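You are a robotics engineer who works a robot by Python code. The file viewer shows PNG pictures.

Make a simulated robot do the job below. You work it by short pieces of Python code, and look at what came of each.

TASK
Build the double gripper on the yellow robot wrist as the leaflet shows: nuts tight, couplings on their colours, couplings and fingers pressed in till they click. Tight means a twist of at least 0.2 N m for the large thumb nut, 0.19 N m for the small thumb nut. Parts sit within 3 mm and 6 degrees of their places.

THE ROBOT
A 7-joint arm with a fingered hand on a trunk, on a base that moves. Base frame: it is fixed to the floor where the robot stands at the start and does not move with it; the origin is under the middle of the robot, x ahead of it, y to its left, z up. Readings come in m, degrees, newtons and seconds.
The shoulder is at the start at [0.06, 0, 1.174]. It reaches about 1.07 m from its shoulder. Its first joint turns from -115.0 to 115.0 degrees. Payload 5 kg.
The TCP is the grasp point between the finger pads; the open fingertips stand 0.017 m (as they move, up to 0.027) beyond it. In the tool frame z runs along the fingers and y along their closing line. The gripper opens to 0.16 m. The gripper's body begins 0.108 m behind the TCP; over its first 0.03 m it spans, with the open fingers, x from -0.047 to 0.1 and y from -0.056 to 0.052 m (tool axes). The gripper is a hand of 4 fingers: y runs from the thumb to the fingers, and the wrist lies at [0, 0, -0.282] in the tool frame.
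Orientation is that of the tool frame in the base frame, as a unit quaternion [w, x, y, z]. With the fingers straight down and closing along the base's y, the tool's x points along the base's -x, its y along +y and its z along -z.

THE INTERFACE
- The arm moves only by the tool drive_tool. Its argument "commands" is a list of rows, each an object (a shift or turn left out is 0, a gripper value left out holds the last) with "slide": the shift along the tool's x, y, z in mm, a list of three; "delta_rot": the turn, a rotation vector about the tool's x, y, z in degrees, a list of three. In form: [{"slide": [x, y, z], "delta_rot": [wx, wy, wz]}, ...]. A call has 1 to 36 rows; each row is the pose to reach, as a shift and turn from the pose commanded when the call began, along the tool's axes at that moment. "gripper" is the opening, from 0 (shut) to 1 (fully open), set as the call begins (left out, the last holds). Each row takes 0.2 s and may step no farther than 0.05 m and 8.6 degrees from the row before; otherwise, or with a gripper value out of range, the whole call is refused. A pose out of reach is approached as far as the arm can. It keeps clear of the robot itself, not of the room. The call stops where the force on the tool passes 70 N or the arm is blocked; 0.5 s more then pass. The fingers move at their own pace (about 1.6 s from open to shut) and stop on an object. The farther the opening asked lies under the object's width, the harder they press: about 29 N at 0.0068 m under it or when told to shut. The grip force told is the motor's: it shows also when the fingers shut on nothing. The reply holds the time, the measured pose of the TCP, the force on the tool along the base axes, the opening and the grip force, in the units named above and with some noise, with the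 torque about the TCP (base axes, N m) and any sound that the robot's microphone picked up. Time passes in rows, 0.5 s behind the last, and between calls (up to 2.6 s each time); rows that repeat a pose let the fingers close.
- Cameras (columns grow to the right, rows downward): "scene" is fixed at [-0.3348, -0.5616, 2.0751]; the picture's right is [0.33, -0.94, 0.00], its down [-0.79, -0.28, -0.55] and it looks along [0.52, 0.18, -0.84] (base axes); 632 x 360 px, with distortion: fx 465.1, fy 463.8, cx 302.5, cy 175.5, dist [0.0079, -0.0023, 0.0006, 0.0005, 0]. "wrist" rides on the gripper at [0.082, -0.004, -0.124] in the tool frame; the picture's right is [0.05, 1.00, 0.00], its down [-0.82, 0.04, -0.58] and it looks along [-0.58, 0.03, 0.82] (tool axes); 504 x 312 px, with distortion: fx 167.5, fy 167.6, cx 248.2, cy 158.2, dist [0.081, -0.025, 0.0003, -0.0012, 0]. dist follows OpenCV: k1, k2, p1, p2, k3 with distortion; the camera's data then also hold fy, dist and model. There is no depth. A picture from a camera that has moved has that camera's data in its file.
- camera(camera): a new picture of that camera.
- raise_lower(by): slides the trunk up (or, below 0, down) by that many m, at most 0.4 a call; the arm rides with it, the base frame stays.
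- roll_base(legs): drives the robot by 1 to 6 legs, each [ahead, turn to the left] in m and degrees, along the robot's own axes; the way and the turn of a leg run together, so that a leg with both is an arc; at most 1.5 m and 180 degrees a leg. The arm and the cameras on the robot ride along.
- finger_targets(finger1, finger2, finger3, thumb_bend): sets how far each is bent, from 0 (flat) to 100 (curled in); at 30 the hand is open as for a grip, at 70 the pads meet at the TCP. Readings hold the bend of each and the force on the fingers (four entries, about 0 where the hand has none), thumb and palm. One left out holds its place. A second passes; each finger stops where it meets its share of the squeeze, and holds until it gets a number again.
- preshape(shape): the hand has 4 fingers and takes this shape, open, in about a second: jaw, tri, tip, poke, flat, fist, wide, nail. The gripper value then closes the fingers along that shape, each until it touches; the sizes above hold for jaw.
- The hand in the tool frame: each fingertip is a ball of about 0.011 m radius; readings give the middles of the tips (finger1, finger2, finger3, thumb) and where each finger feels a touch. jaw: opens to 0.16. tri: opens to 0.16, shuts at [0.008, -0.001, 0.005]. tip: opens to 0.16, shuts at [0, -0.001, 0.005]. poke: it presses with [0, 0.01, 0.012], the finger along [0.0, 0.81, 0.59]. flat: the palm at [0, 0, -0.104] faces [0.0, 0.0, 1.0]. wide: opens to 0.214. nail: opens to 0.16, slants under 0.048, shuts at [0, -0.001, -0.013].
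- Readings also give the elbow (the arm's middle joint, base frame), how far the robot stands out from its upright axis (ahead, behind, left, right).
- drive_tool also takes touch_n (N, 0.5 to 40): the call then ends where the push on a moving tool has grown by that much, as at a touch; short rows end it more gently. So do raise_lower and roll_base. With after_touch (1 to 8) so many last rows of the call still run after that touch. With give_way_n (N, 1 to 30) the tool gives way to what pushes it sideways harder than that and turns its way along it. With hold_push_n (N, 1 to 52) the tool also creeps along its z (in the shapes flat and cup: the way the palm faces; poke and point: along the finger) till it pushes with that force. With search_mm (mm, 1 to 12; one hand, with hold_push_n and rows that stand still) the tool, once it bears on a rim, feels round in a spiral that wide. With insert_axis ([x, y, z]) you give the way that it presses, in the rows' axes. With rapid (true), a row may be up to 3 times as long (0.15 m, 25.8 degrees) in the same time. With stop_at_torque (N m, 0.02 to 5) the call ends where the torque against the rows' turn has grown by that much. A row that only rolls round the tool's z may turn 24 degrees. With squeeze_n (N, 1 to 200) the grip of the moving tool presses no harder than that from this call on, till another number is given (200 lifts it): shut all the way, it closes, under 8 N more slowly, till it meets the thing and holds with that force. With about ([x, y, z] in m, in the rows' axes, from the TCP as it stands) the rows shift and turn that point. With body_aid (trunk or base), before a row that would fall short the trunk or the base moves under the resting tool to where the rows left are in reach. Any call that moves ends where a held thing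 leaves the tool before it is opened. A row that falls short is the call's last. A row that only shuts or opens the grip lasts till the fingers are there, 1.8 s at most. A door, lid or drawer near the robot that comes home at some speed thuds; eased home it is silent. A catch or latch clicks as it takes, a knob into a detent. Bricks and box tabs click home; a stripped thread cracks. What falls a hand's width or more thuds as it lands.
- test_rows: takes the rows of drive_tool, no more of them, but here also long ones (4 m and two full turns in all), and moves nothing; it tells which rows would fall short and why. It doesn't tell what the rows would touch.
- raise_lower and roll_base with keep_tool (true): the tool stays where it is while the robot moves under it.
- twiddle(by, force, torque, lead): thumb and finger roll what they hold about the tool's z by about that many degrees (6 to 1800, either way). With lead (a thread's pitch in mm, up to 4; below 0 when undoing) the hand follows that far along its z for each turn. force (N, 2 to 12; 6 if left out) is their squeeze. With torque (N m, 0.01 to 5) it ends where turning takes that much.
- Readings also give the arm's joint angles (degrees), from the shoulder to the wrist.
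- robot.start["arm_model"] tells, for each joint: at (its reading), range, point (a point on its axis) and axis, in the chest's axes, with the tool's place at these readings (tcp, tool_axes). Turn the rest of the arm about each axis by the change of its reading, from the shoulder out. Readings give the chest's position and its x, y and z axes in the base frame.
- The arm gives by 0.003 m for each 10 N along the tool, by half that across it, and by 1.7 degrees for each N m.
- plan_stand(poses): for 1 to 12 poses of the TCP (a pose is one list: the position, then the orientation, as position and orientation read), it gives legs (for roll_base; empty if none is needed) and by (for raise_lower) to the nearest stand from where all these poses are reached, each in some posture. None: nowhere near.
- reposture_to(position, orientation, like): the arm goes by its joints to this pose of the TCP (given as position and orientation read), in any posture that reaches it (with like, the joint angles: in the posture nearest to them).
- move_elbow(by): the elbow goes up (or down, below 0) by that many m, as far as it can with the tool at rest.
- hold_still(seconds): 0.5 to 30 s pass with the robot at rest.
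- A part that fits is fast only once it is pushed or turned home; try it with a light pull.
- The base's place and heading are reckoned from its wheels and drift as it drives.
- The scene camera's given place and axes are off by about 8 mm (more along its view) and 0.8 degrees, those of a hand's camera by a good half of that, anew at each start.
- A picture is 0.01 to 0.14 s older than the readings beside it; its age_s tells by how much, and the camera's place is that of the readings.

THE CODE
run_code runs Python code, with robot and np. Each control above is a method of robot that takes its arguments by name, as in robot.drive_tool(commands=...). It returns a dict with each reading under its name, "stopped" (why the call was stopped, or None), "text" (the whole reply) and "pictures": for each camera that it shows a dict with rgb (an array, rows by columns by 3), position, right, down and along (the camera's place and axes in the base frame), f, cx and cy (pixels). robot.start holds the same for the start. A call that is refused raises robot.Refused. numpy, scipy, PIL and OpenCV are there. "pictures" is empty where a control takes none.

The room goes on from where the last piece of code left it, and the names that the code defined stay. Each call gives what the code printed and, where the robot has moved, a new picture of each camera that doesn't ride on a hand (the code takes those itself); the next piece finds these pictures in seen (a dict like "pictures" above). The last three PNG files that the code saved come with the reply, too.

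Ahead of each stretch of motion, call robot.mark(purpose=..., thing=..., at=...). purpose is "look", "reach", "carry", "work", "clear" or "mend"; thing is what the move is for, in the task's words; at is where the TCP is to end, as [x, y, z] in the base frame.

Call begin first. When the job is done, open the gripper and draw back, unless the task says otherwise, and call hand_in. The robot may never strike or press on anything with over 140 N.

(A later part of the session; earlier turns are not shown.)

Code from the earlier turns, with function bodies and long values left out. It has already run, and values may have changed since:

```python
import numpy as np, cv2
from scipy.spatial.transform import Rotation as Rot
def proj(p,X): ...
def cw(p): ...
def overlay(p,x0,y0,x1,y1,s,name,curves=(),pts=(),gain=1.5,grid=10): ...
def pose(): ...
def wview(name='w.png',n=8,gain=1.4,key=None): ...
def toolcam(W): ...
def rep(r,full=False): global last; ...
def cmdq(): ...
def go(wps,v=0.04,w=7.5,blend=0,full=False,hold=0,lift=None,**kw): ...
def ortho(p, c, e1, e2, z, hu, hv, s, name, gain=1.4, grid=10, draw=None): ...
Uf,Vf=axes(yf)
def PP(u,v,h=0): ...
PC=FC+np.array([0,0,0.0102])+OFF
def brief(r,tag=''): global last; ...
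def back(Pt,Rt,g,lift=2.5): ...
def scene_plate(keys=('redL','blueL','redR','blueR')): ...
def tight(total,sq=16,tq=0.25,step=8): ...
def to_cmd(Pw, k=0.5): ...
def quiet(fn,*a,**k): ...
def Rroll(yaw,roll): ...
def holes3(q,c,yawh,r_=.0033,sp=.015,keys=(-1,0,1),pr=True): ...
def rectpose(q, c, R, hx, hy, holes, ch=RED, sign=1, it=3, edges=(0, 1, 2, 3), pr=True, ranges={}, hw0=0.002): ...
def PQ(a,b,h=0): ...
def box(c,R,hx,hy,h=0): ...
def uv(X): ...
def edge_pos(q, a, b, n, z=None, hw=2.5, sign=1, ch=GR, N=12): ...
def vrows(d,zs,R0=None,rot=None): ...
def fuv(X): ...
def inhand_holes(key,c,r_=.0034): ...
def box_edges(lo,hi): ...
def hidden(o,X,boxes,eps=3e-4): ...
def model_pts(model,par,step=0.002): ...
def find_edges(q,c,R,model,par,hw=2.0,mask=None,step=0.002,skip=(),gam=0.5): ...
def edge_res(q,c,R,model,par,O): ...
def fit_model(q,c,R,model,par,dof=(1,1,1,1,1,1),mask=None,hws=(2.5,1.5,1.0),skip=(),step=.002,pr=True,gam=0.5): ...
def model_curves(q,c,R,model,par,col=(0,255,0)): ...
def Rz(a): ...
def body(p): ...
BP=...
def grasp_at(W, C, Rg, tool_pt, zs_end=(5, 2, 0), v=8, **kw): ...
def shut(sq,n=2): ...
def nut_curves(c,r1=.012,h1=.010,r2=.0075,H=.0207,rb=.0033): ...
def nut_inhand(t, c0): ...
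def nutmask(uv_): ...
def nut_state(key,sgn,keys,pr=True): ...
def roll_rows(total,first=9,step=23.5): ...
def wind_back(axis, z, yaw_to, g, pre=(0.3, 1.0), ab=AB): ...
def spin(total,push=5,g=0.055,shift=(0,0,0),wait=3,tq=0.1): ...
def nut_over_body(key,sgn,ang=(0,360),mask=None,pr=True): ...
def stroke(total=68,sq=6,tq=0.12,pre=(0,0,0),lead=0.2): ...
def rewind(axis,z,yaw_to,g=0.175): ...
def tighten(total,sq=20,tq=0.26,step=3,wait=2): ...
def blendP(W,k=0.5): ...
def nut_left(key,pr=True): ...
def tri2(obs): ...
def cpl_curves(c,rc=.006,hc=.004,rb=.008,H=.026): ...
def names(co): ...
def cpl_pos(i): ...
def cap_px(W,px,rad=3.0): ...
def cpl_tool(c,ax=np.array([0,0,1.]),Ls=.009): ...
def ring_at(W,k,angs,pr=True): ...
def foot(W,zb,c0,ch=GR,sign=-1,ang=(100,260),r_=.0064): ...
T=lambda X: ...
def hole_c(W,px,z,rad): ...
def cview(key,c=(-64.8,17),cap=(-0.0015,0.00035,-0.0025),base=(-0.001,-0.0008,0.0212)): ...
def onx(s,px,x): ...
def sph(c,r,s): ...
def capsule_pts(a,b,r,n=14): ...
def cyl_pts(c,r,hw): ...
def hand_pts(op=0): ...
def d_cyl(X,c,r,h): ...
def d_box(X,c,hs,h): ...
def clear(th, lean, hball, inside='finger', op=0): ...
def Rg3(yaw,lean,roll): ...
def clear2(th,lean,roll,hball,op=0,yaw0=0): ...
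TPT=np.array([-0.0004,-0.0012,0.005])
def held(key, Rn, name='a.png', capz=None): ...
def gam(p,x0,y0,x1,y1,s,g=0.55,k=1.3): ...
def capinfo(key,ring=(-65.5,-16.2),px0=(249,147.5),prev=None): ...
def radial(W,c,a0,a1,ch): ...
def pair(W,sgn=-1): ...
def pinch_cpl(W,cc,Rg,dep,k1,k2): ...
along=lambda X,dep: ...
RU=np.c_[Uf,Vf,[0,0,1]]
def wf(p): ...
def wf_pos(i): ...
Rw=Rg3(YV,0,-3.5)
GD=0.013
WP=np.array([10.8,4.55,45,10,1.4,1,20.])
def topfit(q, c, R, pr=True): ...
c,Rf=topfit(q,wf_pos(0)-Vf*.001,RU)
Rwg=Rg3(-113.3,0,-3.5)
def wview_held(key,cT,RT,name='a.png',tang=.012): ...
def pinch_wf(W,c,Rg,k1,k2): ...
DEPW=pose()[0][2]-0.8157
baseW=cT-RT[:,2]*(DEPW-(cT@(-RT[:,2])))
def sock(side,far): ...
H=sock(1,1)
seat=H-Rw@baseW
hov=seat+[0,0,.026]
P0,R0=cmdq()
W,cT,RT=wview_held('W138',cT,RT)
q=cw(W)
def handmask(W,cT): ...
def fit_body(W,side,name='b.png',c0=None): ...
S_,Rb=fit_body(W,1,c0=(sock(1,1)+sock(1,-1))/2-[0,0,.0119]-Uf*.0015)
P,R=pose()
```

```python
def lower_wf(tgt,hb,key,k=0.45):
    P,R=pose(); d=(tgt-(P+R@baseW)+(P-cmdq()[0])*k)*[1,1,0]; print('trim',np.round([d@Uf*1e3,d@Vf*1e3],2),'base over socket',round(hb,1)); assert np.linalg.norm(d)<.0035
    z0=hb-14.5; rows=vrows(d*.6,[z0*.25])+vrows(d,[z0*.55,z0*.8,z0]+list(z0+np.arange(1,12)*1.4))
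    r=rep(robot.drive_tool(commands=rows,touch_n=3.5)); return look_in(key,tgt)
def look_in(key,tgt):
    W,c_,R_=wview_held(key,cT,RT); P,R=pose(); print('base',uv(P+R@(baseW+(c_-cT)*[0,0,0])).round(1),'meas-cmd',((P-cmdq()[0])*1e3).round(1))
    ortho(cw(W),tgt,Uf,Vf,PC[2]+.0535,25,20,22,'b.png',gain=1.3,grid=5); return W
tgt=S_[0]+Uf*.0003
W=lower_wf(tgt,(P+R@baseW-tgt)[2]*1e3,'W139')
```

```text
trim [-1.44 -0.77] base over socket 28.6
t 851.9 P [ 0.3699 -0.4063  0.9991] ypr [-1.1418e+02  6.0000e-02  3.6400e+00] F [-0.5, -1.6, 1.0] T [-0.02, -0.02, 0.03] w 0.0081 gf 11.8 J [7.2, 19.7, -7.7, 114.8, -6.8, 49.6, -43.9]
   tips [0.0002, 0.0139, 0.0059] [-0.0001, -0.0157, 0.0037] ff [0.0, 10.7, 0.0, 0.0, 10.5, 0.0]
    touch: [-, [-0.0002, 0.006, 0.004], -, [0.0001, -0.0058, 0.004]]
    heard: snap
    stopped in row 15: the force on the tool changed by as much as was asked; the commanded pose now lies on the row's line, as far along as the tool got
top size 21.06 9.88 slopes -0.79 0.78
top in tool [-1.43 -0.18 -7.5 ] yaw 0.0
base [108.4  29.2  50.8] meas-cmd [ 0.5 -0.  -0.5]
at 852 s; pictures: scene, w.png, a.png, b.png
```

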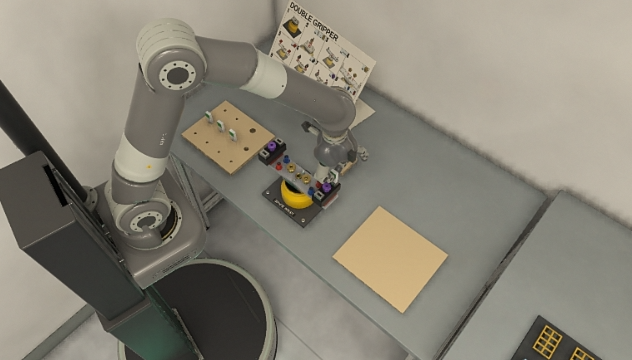

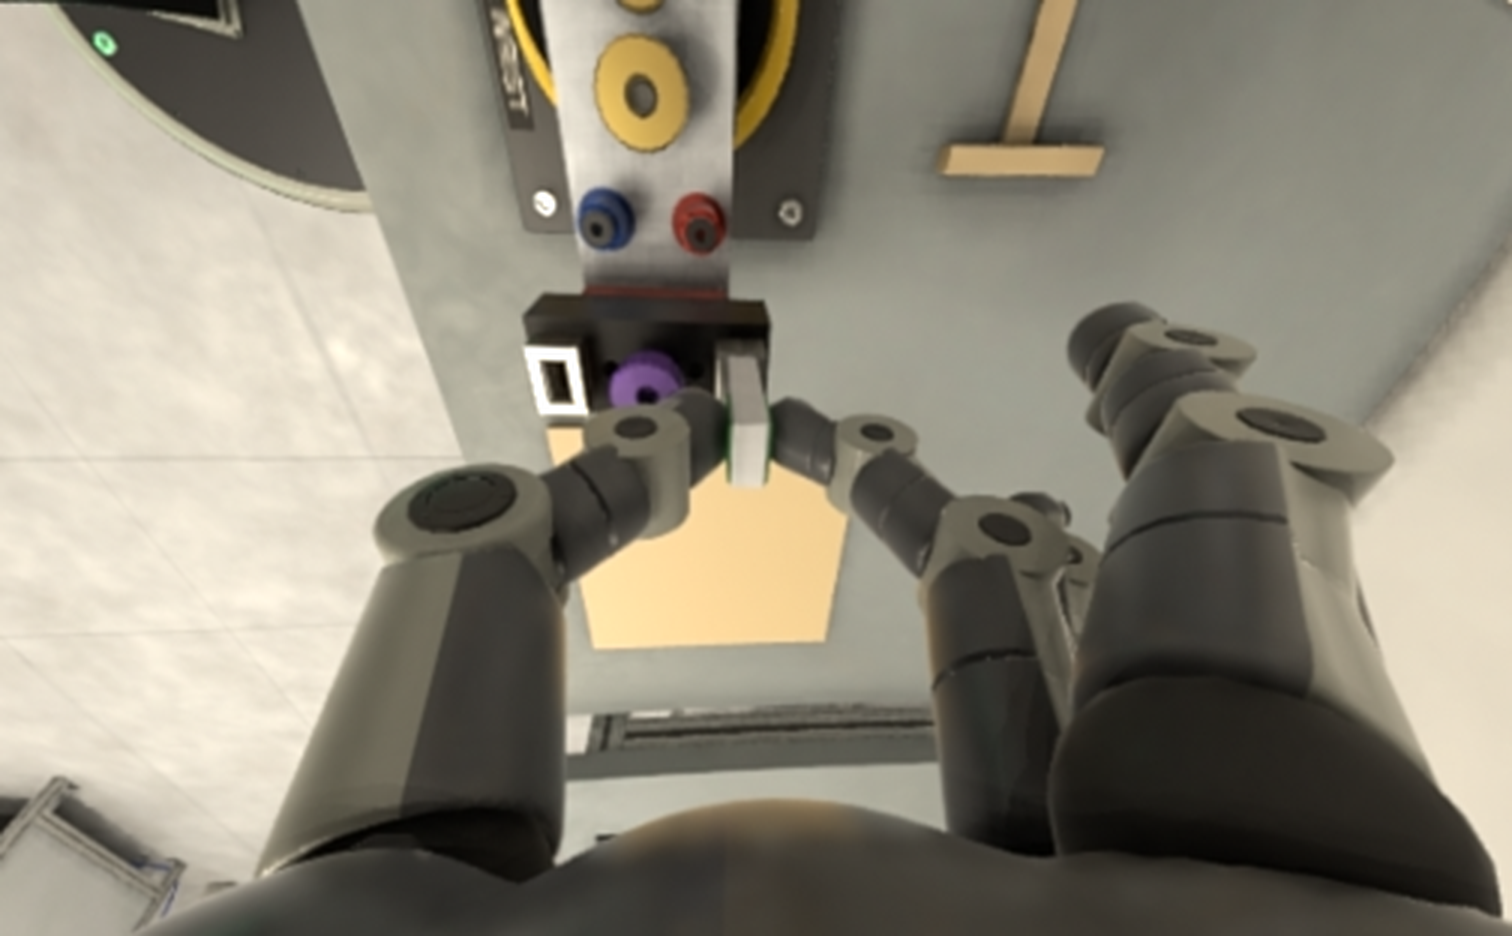

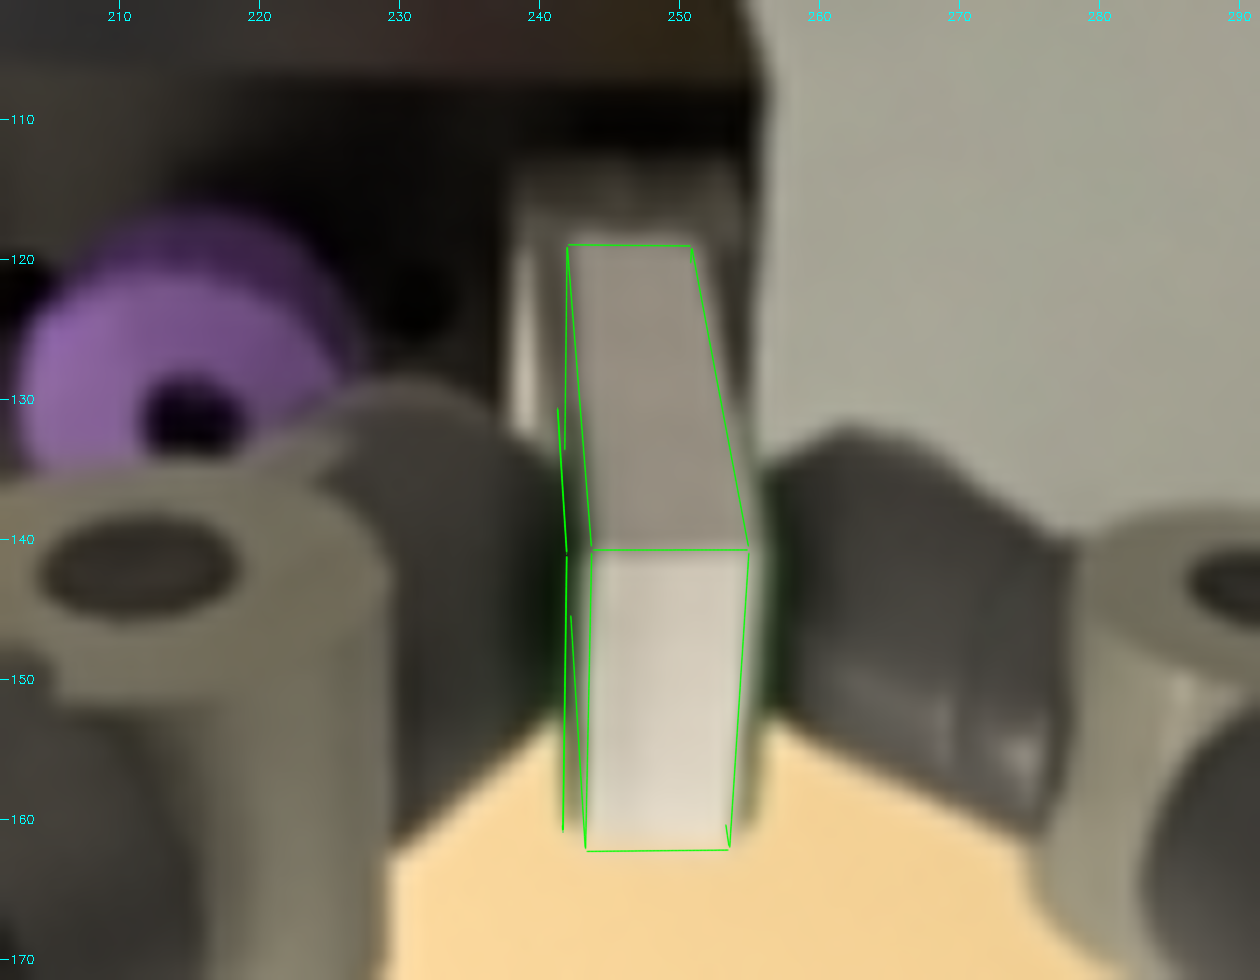

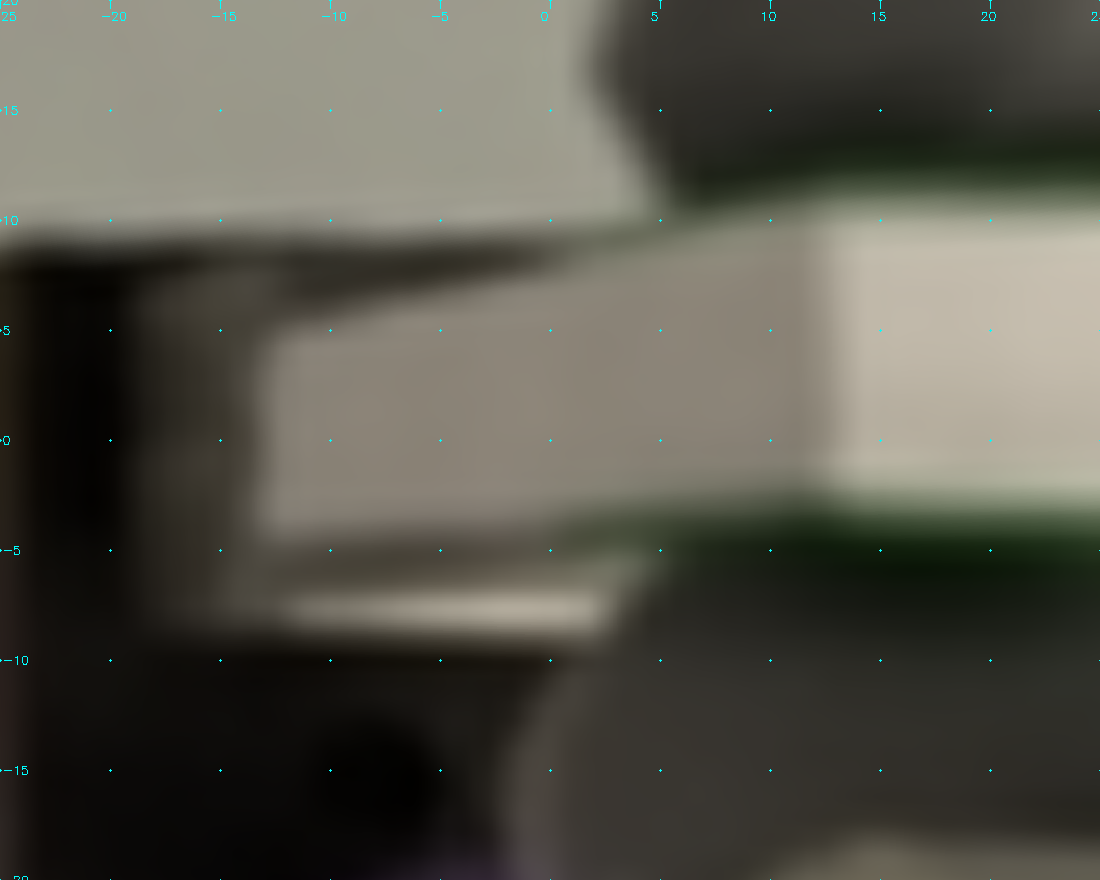

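```python
robot.mark(purpose='work',thing='white finger',at=cmdq()[0].round(4).tolist())
r=rep(robot.drive_tool(commands=vrows(np.zeros(3),[1.5,3,3,3])))
r=rep(robot.drive_tool(commands=vrows(np.zeros(3),[-2.5,-4.5,-5.5,-5.5,-5.5]))); print(cmdq()[0])
```

```text
t 852.8 P [ 0.37   -0.4061  0.9988] ypr [-1.142e+02 -9.000e-02  3.710e+00] F [-1.5, -3.3, 4.8] T [-0.02, -0.01, 0.02] w 0.0081 gf 11.9 J [7.1, 19.7, -7.8, 114.8, -6.8, 49.4, -43.7]
   tips [0.0002, 0.0139, 0.0059] [-0.0001, -0.0157, 0.0037] ff [0.0, 11.1, 0.0, 0.0, 11.4, 0.1]
    mean force: [-1.67, -3.11, 5.14]
    touch: [-, [0.0002, 0.0064, 0.0054], -, [-0.0003, -0.0063, 0.0044]]
t 853.9 P [ 0.3707 -0.4083  1.0013] ypr [-1.1426e+02 -1.0000e-02  3.6100e+00] F [-1.8, 0.0, -6.1] T [-0.01, 0.02, 0.0] w 0.007 gf 11.9 J [7.1, 19.7, -7.7, 114.6, -7.0, 49.9, -43.8]
   tips [0.0002, 0.0139, 0.0059] [-0.0001, -0.016, 0.0036] ff [0.0, 9.0, 0.0, 0.0, 10.2, 0.0]
    mean force: [-1.36, -1.24, -7.02]
    touch: [-, [-0.0003, 0.005, 0.006], -, [0.0005, -0.0072, 0.005]]
[ 0.36923482 -0.40629147  1.00218016]
at 854 s; pictures: scene
```

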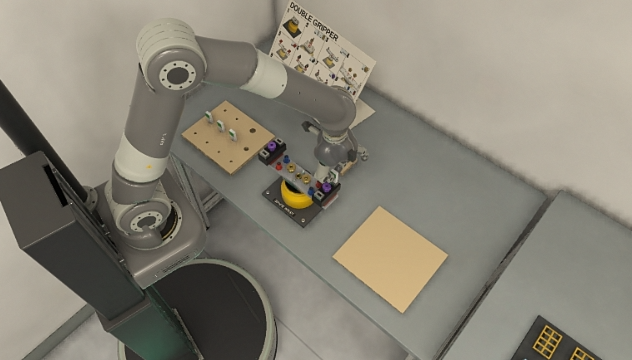

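```python
def next_wf(i,key,via,first=None):
    P0,R0=cmdq()
    robot.mark(purpose='clear',thing='white finger',at=(P0+[0,0,.03]).round(4).tolist())
    r=brief(robot.drive_tool(commands=vrows(np.zeros(3),[1.5,1.5,1]),gripper=0.17))
    C=wf_pos(i)-[0,0,GD]-Vf*.001; hov=C-Rwg@TPT+[0,0,0.026]
    robot.mark(purpose='reach',thing='white finger',at=(C-Rwg@TPT).round(4).tolist())
    P0,R0=cmdq()
    r=go([(P0+[0,0,0.012]-Uf*.02,R0)]+[(p,Rw) for p in via]+[(hov+[0,0,0.055]+Uf*.01,Rwg),(hov,Rwg)],v=0.04,blend=1.0,lift=[3,9])
    W=wview('w.png',8,key=key); q=cw(W)
    c,Rf=topfit(q,wf_pos(i)-Vf*.001,RU); print(fuv(c).round(1),'yaw',np.degrees(Rot.from_matrix(RU.T@Rf).as_rotvec())[2].round(1))
    px=proj(q,c-[0,0,.02])[0]; x0,y0=int(px[0]-45),int(px[1]-35)
    overlay(q,x0,y0,x0+90,y0+70,14,'a.png',curves=model_curves(q,c,Rf,wf,WP),gain=1.4); return W,c,Rf
W,c,Rf=next_wf(1,'W140',[PP(20,28,108),PP(-175,20,102)])
```

```text
t 855.0 [ 0.37   -0.4068  1.001 ] yaw -114.12 F [-0.2, 0.5, 0.0] T [-0.01, 0.0, 0.01] w 0.0272 ff 0.1 0.0 J 7.1 -7.7 -43.8  []
t 858.9 P [ 0.5172 -0.0167  0.8782] ypr [-113.42   -0.26    3.45] F [0.4, -0.5, 0.4] T [0.01, -0.03, 0.03] w 0.0283 gf 0.0 J [-36.6, 31.1, 3.3, 120.6, -15.8, 29.6, 26.4]
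   tips [0.0002, 0.0234, 0.0057] [0.0004, -0.0263, 0.0036] ff [0.0, 0.0, 0.0, 0.1, 0.1, 0.1]
    err to target (mm) [-2.1 -0.5 -0.8]
top size 21.12 9.56 slopes -0.2 -0.08
[-308.9   10.5  861. ] yaw -0.2
at 859 s; pictures: scene, w.png, a.png
```

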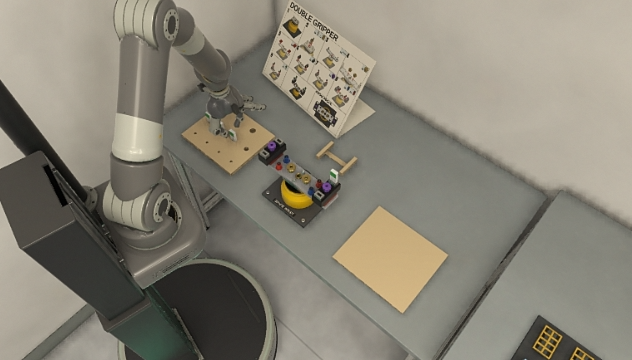

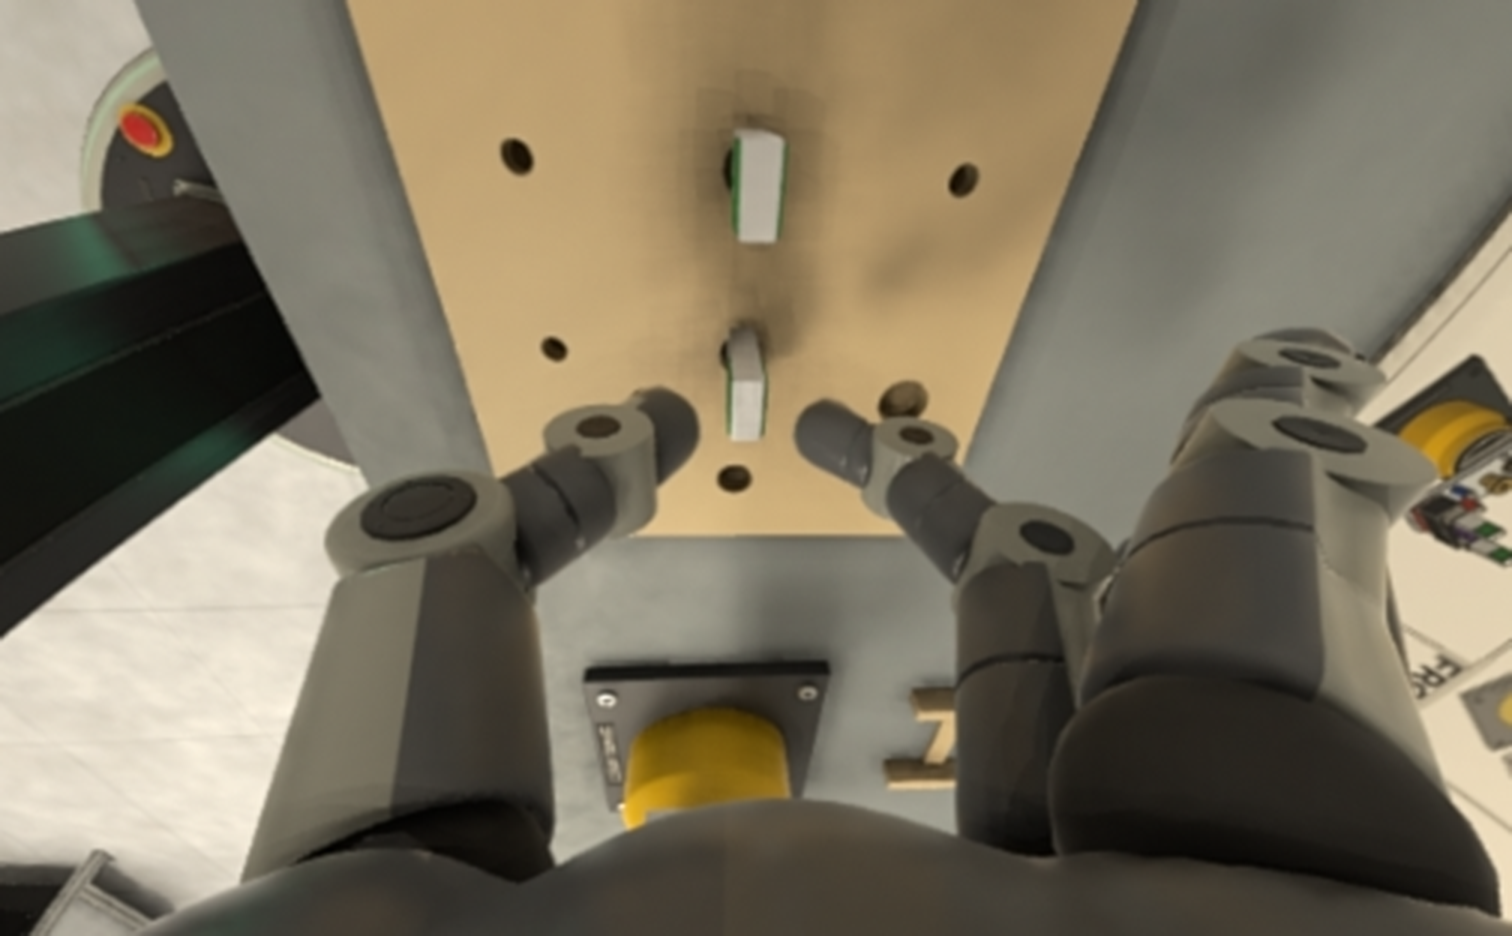

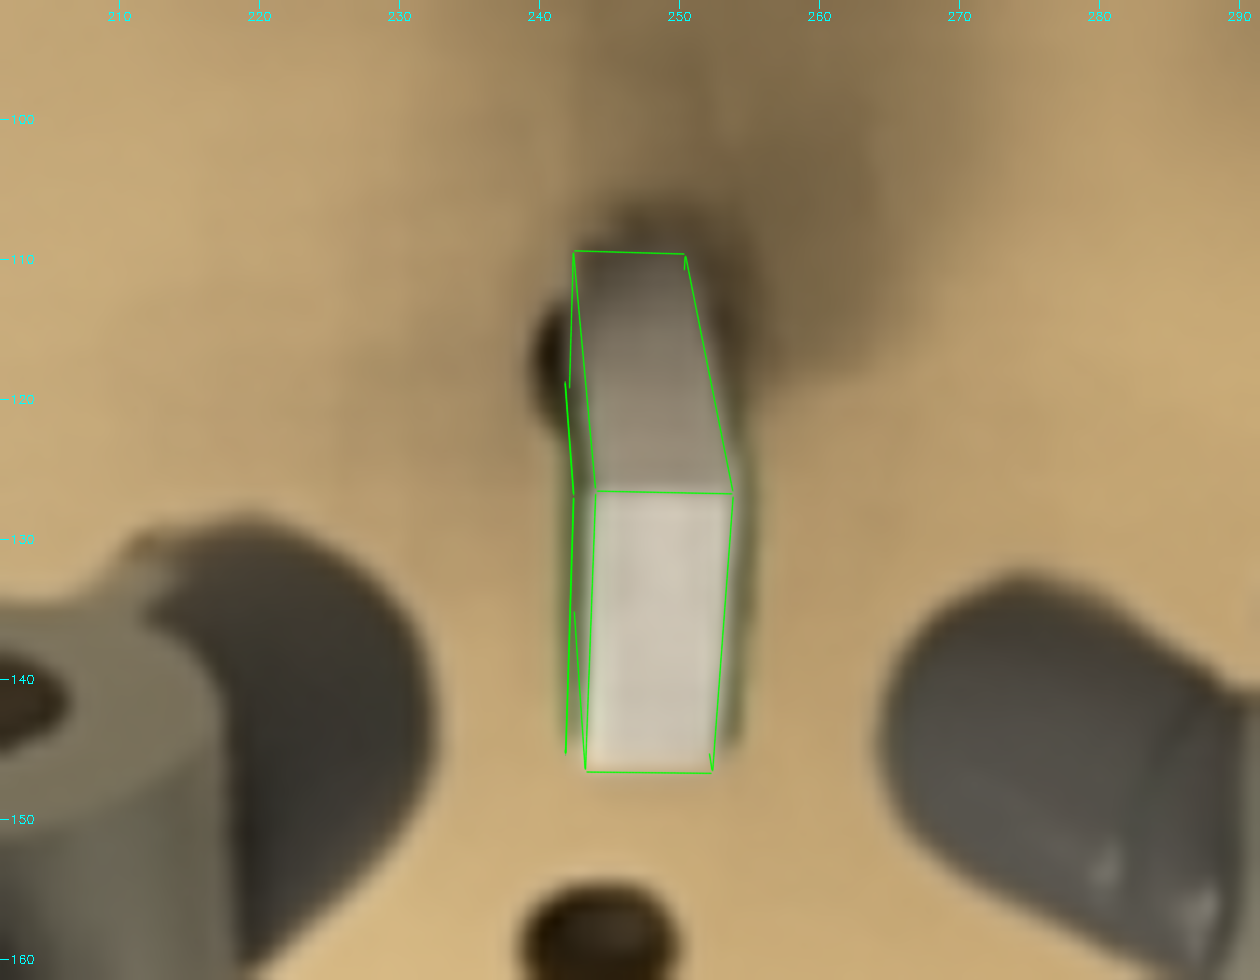

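```python
W,cT,RT=pinch_wf(W,c,Rwg,'W141','W142')
```

```text
shift [ 0.6 -0.9  0. ] down 25.3 rot [0.1 0.  0.2]
t 860.6 P [ 0.519  -0.0173  0.853 ] ypr [-113.43   -0.25    3.46] F [0.4, -0.6, 0.1] T [0.05, -0.02, 0.0] w 0.0233 gf 0.1 J [-37.0, 34.5, 2.8, 120.1, -15.4, 26.3, 27.7]
   tips [-0.0007, 0.022, 0.0067] [-0.0003, -0.0245, 0.0045] ff [0.0, 0.1, 0.0, 0.0, 0.1, 0.1]
top size 21.56 9.66 slopes -0.17 0.3
error in tool [ 0.8 -0.6 -0.1]
t 862.5 P [ 0.5201 -0.0172  0.8524] ypr [-113.37   -0.28    3.51] F [0.3, -0.4, 0.9] T [-0.01, 0.0, 0.03] w 0.0079 gf 12.0 J [-37.1, 34.5, 2.8, 120.0, -15.4, 26.2, 27.8]
   tips [0.0002, 0.0151, 0.0056] [0.0001, -0.0146, 0.0039] ff [0.1, 11.2, 0.0, 0.0, 11.3, 0.0]
    mean force: [-0.28, 0.07, 0.16]
    touch: [-, [0.0003, 0.0067, 0.0041], -, [0.0001, -0.0054, 0.0052]]
top size 21.42 9.68 slopes -0.47 -0.27
top in tool [-1.45  1.35 -8.51] yaw -1.0
at 862 s; pictures: scene, w.png, a.png
```

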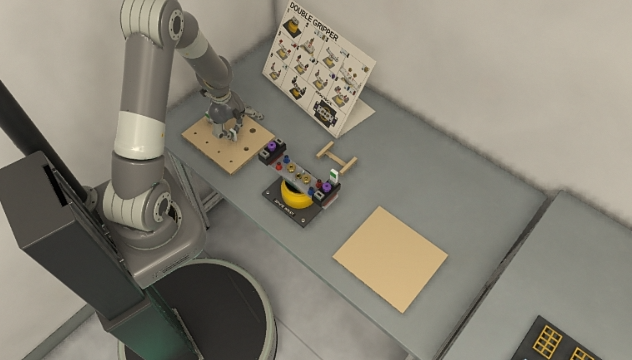

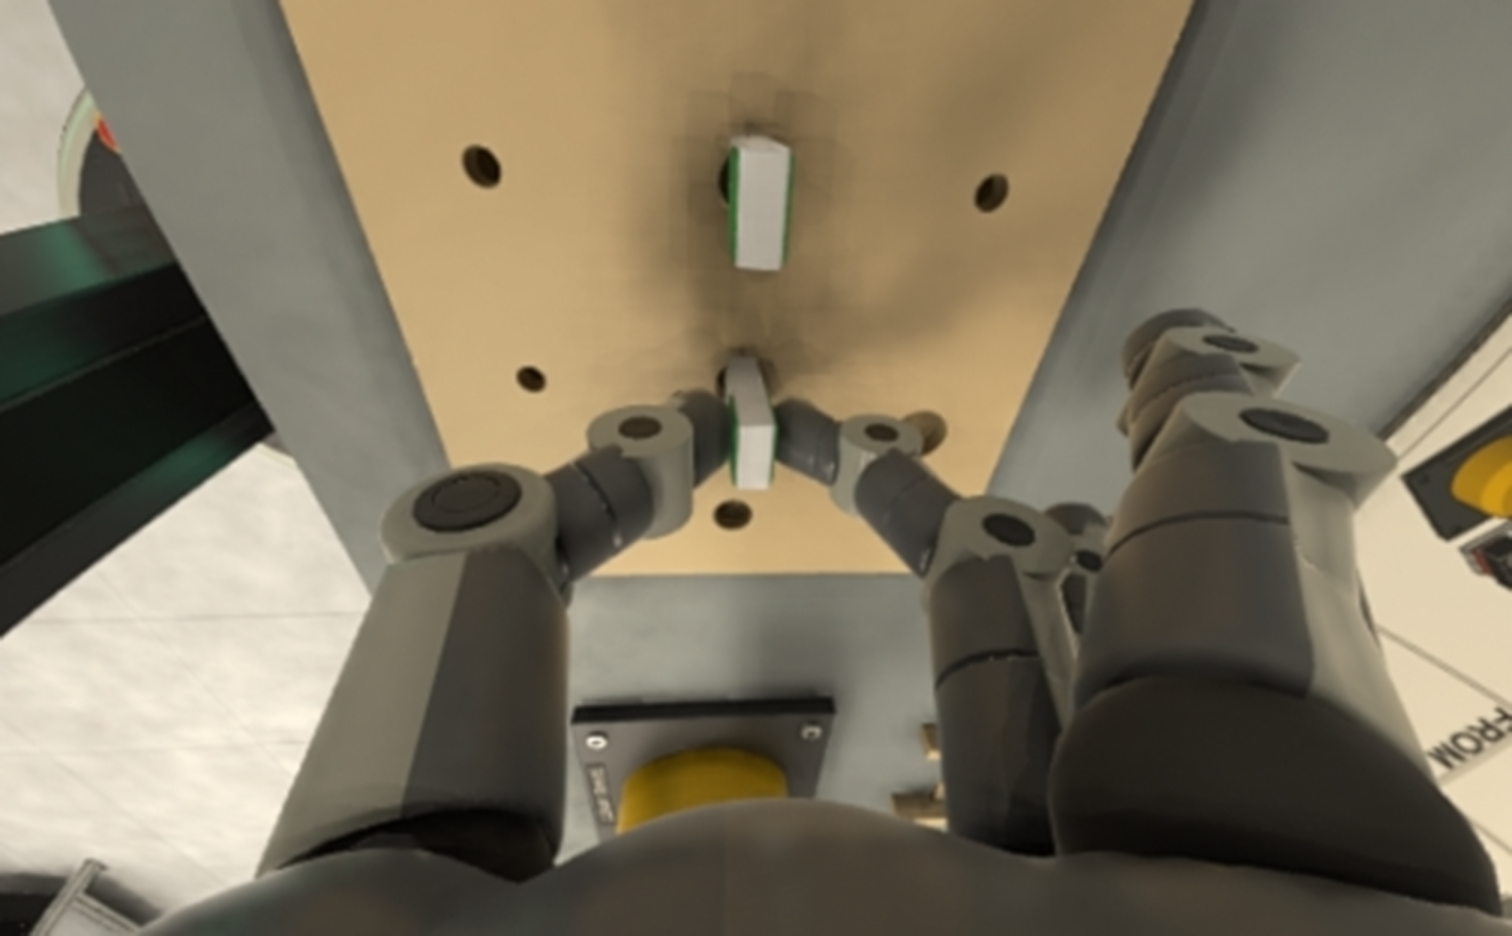

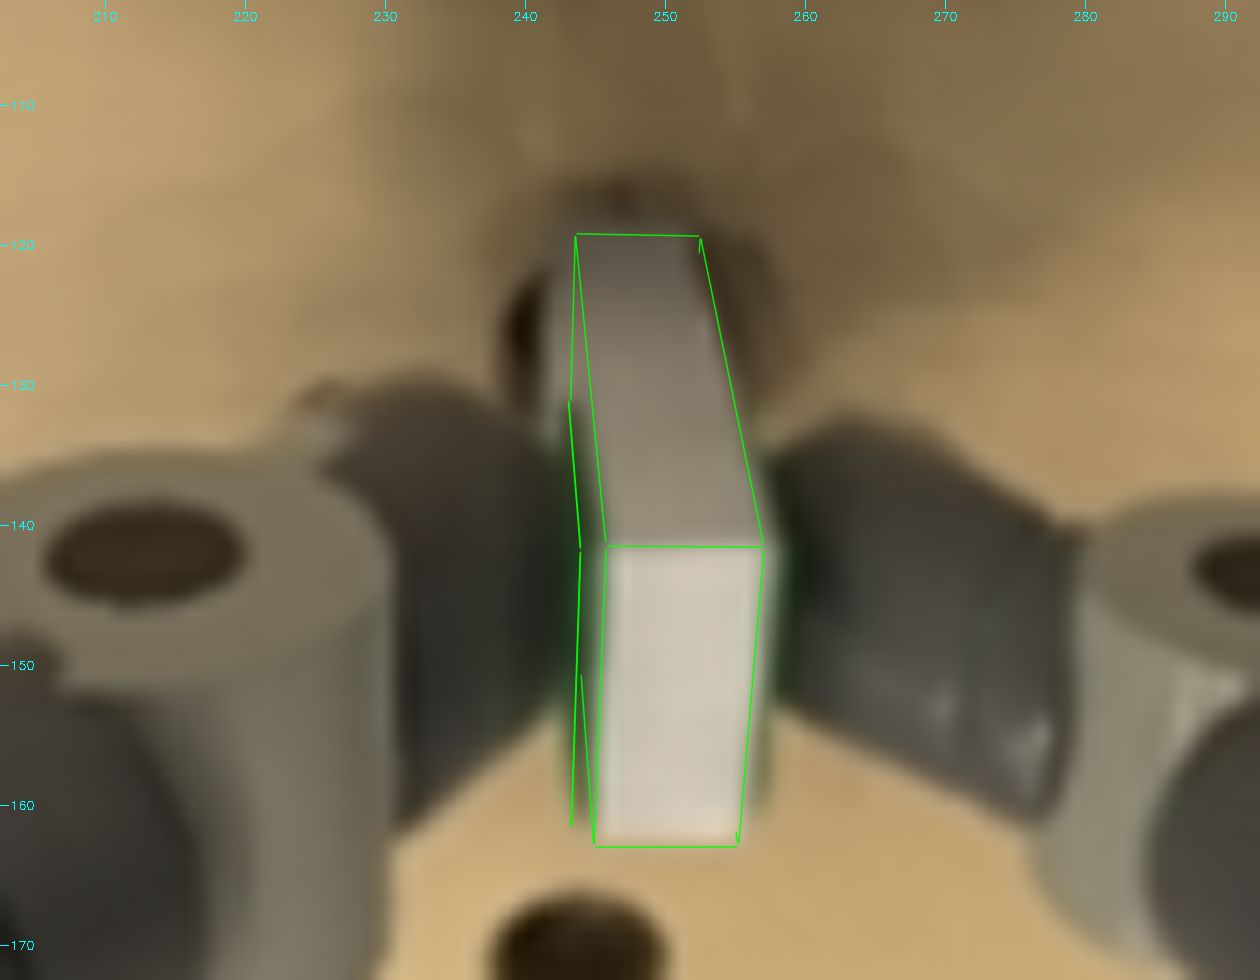

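```python
def carry_wf(H,via,key):
    global baseW,cT,RT
    DEPW=pose()[0][2]-0.8157; baseW=cT-RT[:,2]*(DEPW-(cT@(-RT[:,2]))); print('base in tool',(baseW*1e3).round(1))
    seat=H-Rwi@baseW; hov=seat+[0,0,.026]
    robot.mark(purpose='carry',thing='white finger',at=seat.round(4).tolist())
    P0,R0=cmdq()
    r=go([(P0+[0,0,0.10]+Uf*.015,R0)]+[(p,Rwi) for p in via]+[(hov+[0,0,.016],Rwi),(hov,Rwi)],v=0.04,blend=1.0,lift=[2,6,12,22,40])
    W,cT,RT=wview_held(key,cT,RT); return W
Rwi=Rg3(-114.2,0,-3.5)
H=PP(107.5,-32.0,52)
W=carry_wf(H,[PP(-170,-20,134),PP(55,-31,136)],'W143')
S_,Rb=fit_body(W,1,c0=PP(108.2,-1.4,40.5))
P,R=pose(); print('base',uv(P+R@baseW).round(2),'meas-cmd',((P-cmdq()[0])*1e3).round(1))
```

```text
base in tool [-1.2 -1.4 36.7]
t 866.9 P [ 0.3137 -0.3826  1.0229] ypr [-1.1438e+02 -4.0000e-02  3.4700e+00] F [0.1, 0.2, -0.2] T [0.0, 0.01, -0.01] w 0.0081 gf 12.2 J [4.1, 11.1, -14.6, 123.1, -6.7, 50.5, -48.2]
   tips [-0.0003, 0.0139, 0.0053] [0.0001, -0.0146, 0.0039] ff [0.0, 11.1, 0.1, 0.1, 11.0, 0.0]
    touch: [-, [-0.0006, 0.0069, 0.0054], -, [0.0002, -0.0047, 0.0047]]
    err to target (mm) [ 0.9 -2.  -2.4]
top size 21.33 9.5 slopes 0.14 0.17
top in tool [-1.56  1.62 -8.49] yaw -1.6
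   model [ 340.5 -394.8  950.4] turn [ 0.33  0.03 -0.42] n 241 med 0.11
sockets far [108.76  28.89  52.02] near [107.72 -32.56  51.66] yaw -0.97
base [108.96 -30.41  75.64] meas-cmd [ 0.2 -1.3 -2. ]
at 867 s; pictures: scene, w.png, a.png, b.png
```

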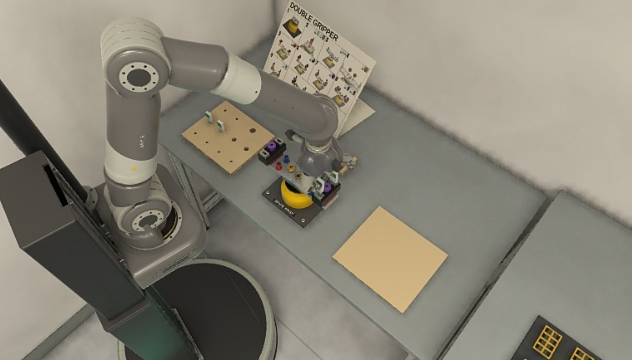

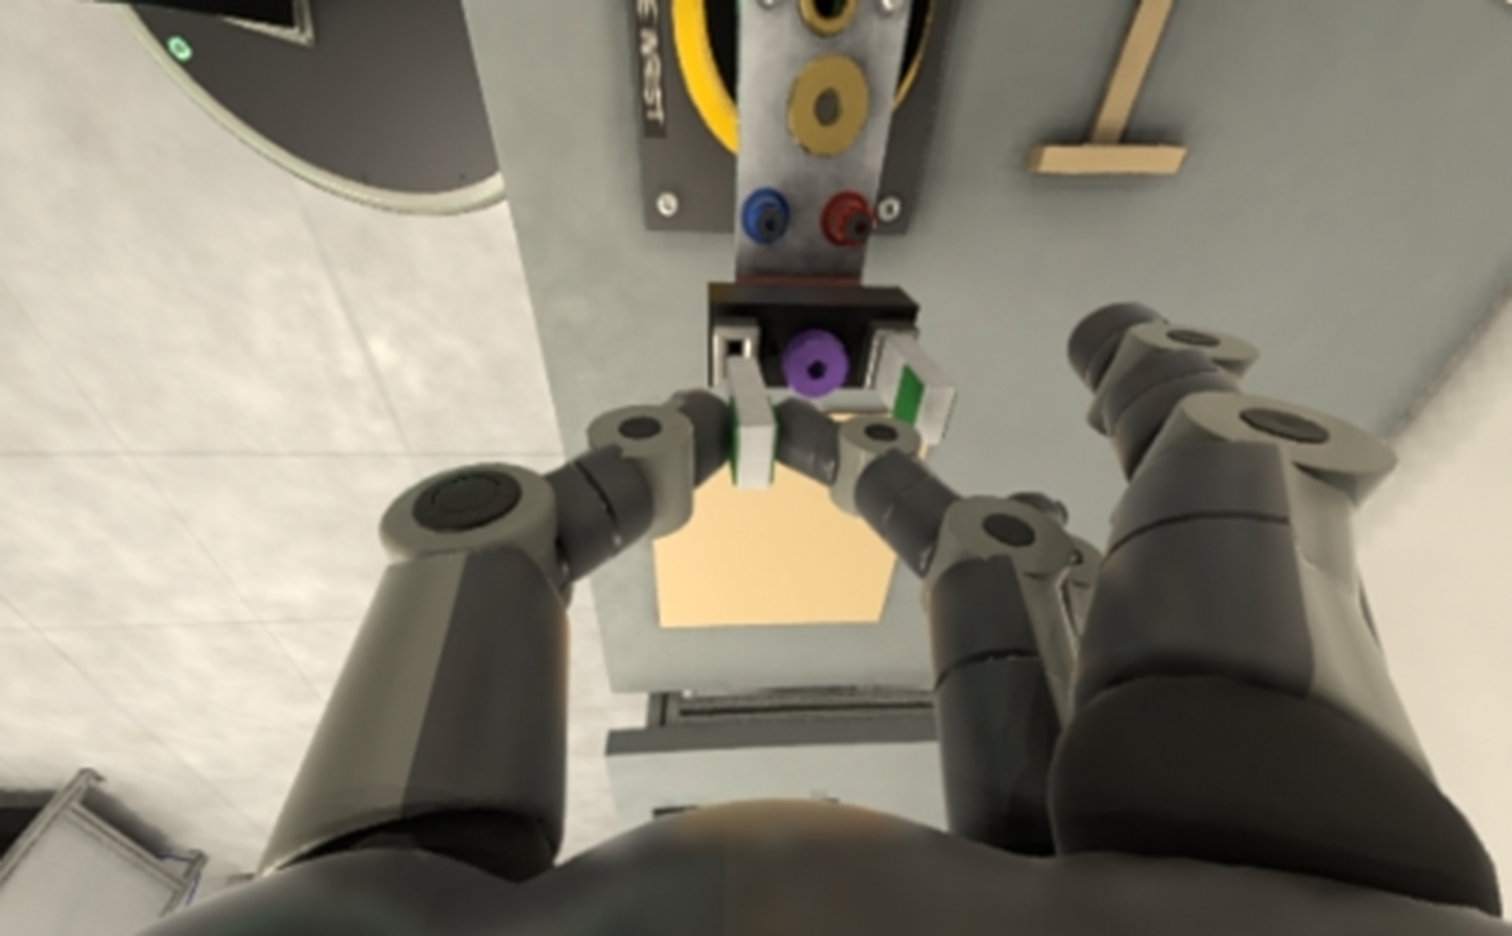

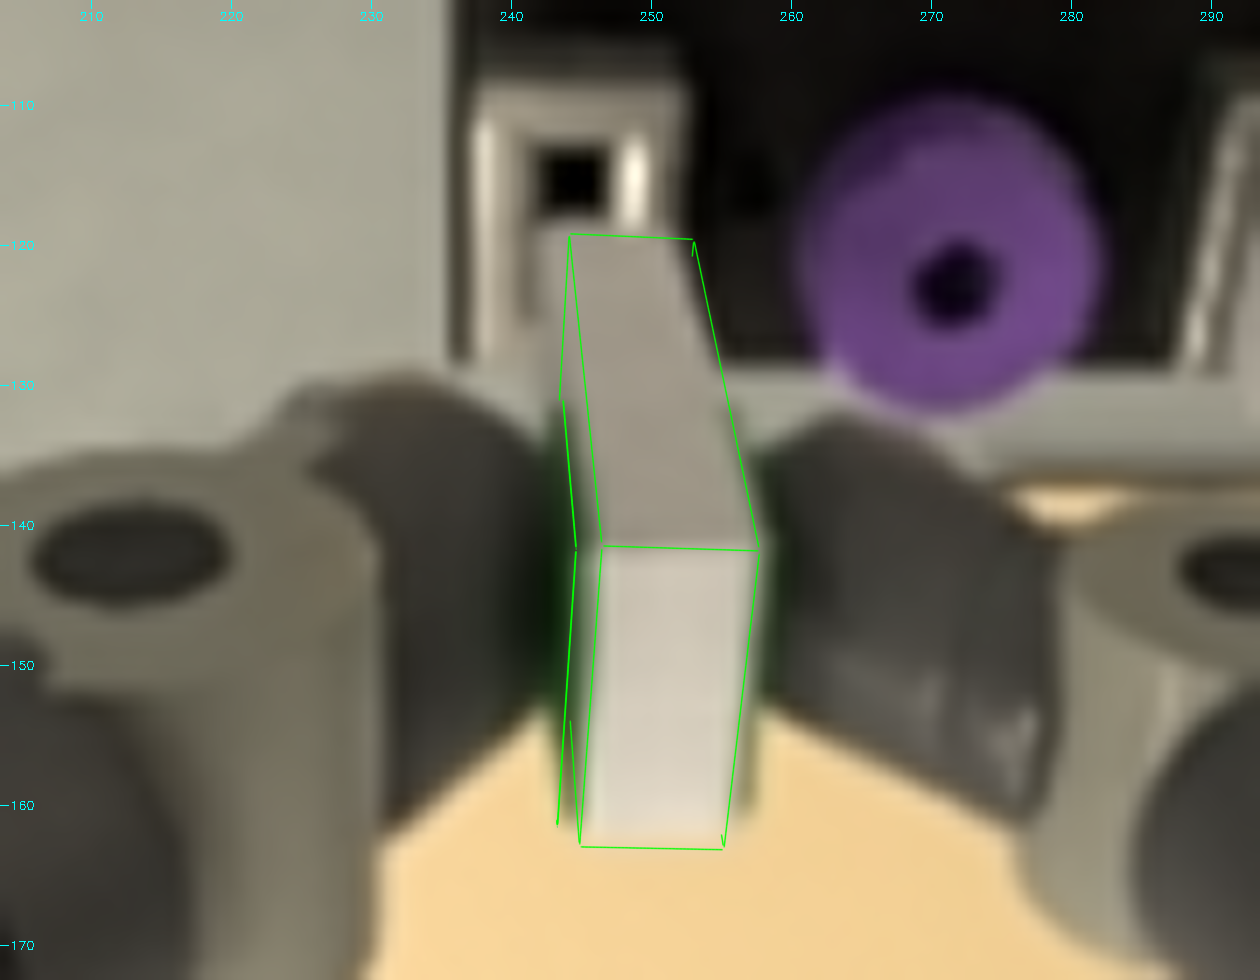

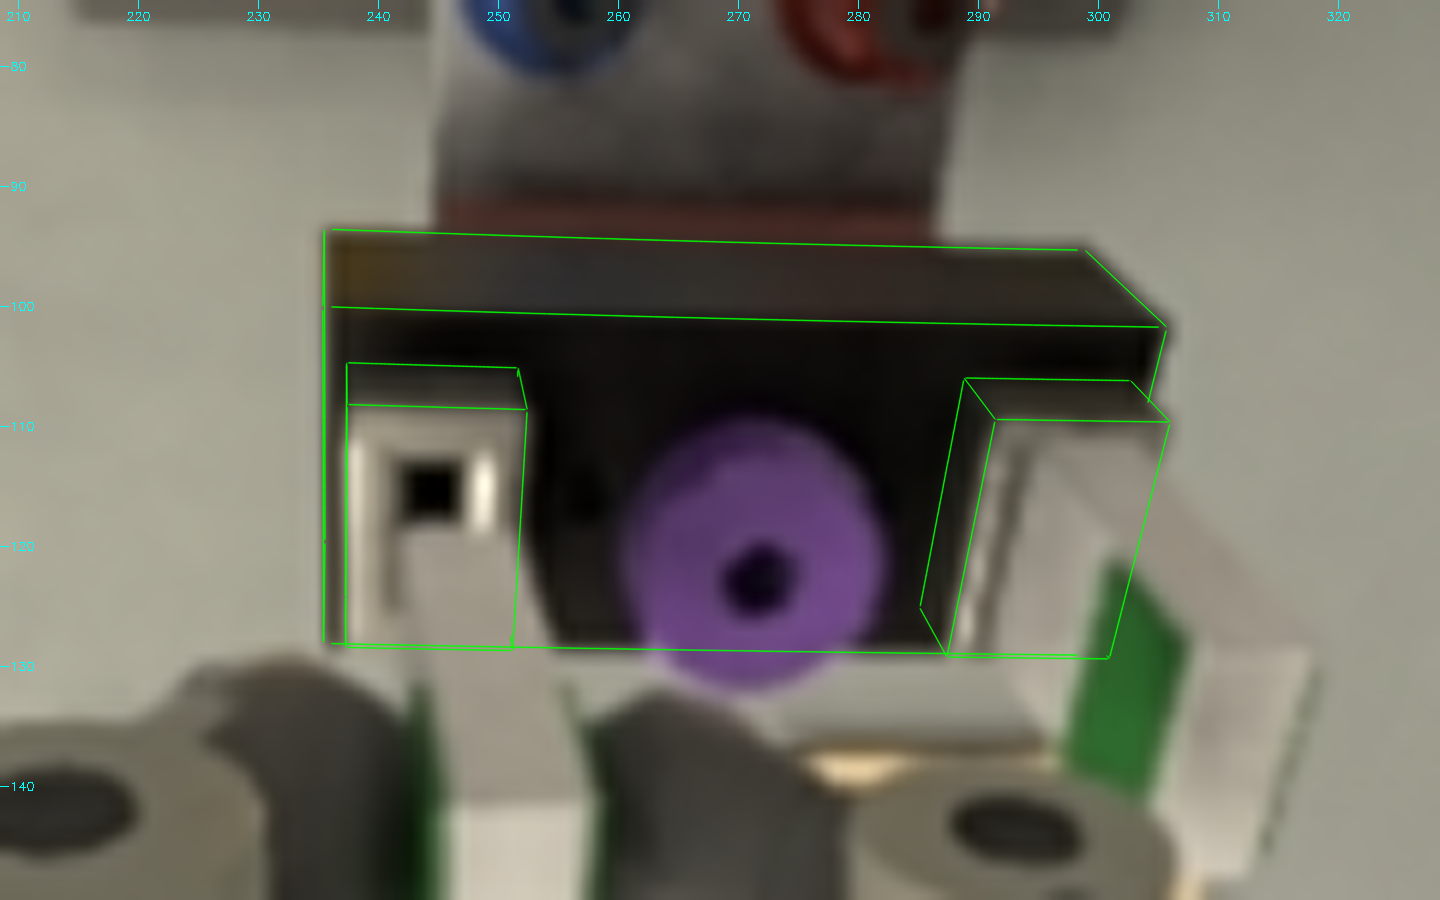

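```python
baseW=np.array([-0.0011,-0.0029,0.0369])
def lower_wf(tgt,key,k=0.45):
    P,R=pose(); ax=baseW-cT; ax/=np.linalg.norm(ax); dn=R.T@np.array([0,0,-1.]); rot=np.degrees(np.cross(ax,dn)); rot[2]=0; rot[1]*=0.5
    hb=(P+R@baseW-tgt)[2]*1e3
    d=(tgt-(P+R@baseW)+(P-cmdq()[0])*k)*[1,1,0]; print('trim',np.round([d@Uf*1e3,d@Vf*1e3],2),'rot',rot.round(1),'base over socket',round(hb,1)); assert np.linalg.norm(d)<.0035
    z0=hb-14.5; rows=vrows(d*.6,[z0*.25],None,rot*.5)+vrows(d,[z0*.55,z0*.8,z0]+list(z0+np.arange(1,15)*1.4),None,rot)
    r=rep(robot.drive_tool(commands=rows,touch_n=5,about=baseW.tolist())); return r,look_in(key,tgt)
r,W=lower_wf(S_[1]+Uf*.0002,'W144')
```

```text
trim [-0.37 -0.37] rot [-2.2 -0.3  0. ] base over socket 23.7
t 871.0 P [ 0.3125 -0.3817  0.999 ] ypr [-114.32   -0.26    5.73] F [-2.8, -2.4, 0.7] T [0.0, 0.0, 0.03] w 0.0084 gf 11.9 J [5.2, 12.3, -13.9, 126.2, -1.8, 43.1, -49.1]
   tips [-0.0003, 0.0139, 0.0053] [0.0001, -0.0146, 0.0039] ff [0.1, 10.8, 0.0, 0.1, 12.5, 0.0]
    touch: [-, [-0.0004, 0.0074, 0.0051], -, [0.001, -0.0047, 0.005]]
    heard: snap
    stopped in row 18: the force on the tool changed by as much as was asked; the commanded pose now lies on the row's line, as far along as the tool got
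top size 21.22 9.55 slopes -0.42 0.65
top in tool [-1.63  1.3  -8.51] yaw 1.5
base [108.7 -31.8  51.5] meas-cmd [ 0.2 -1.9 -0.6]
at 871 s; pictures: scene, w.png, a.png, b.png
```

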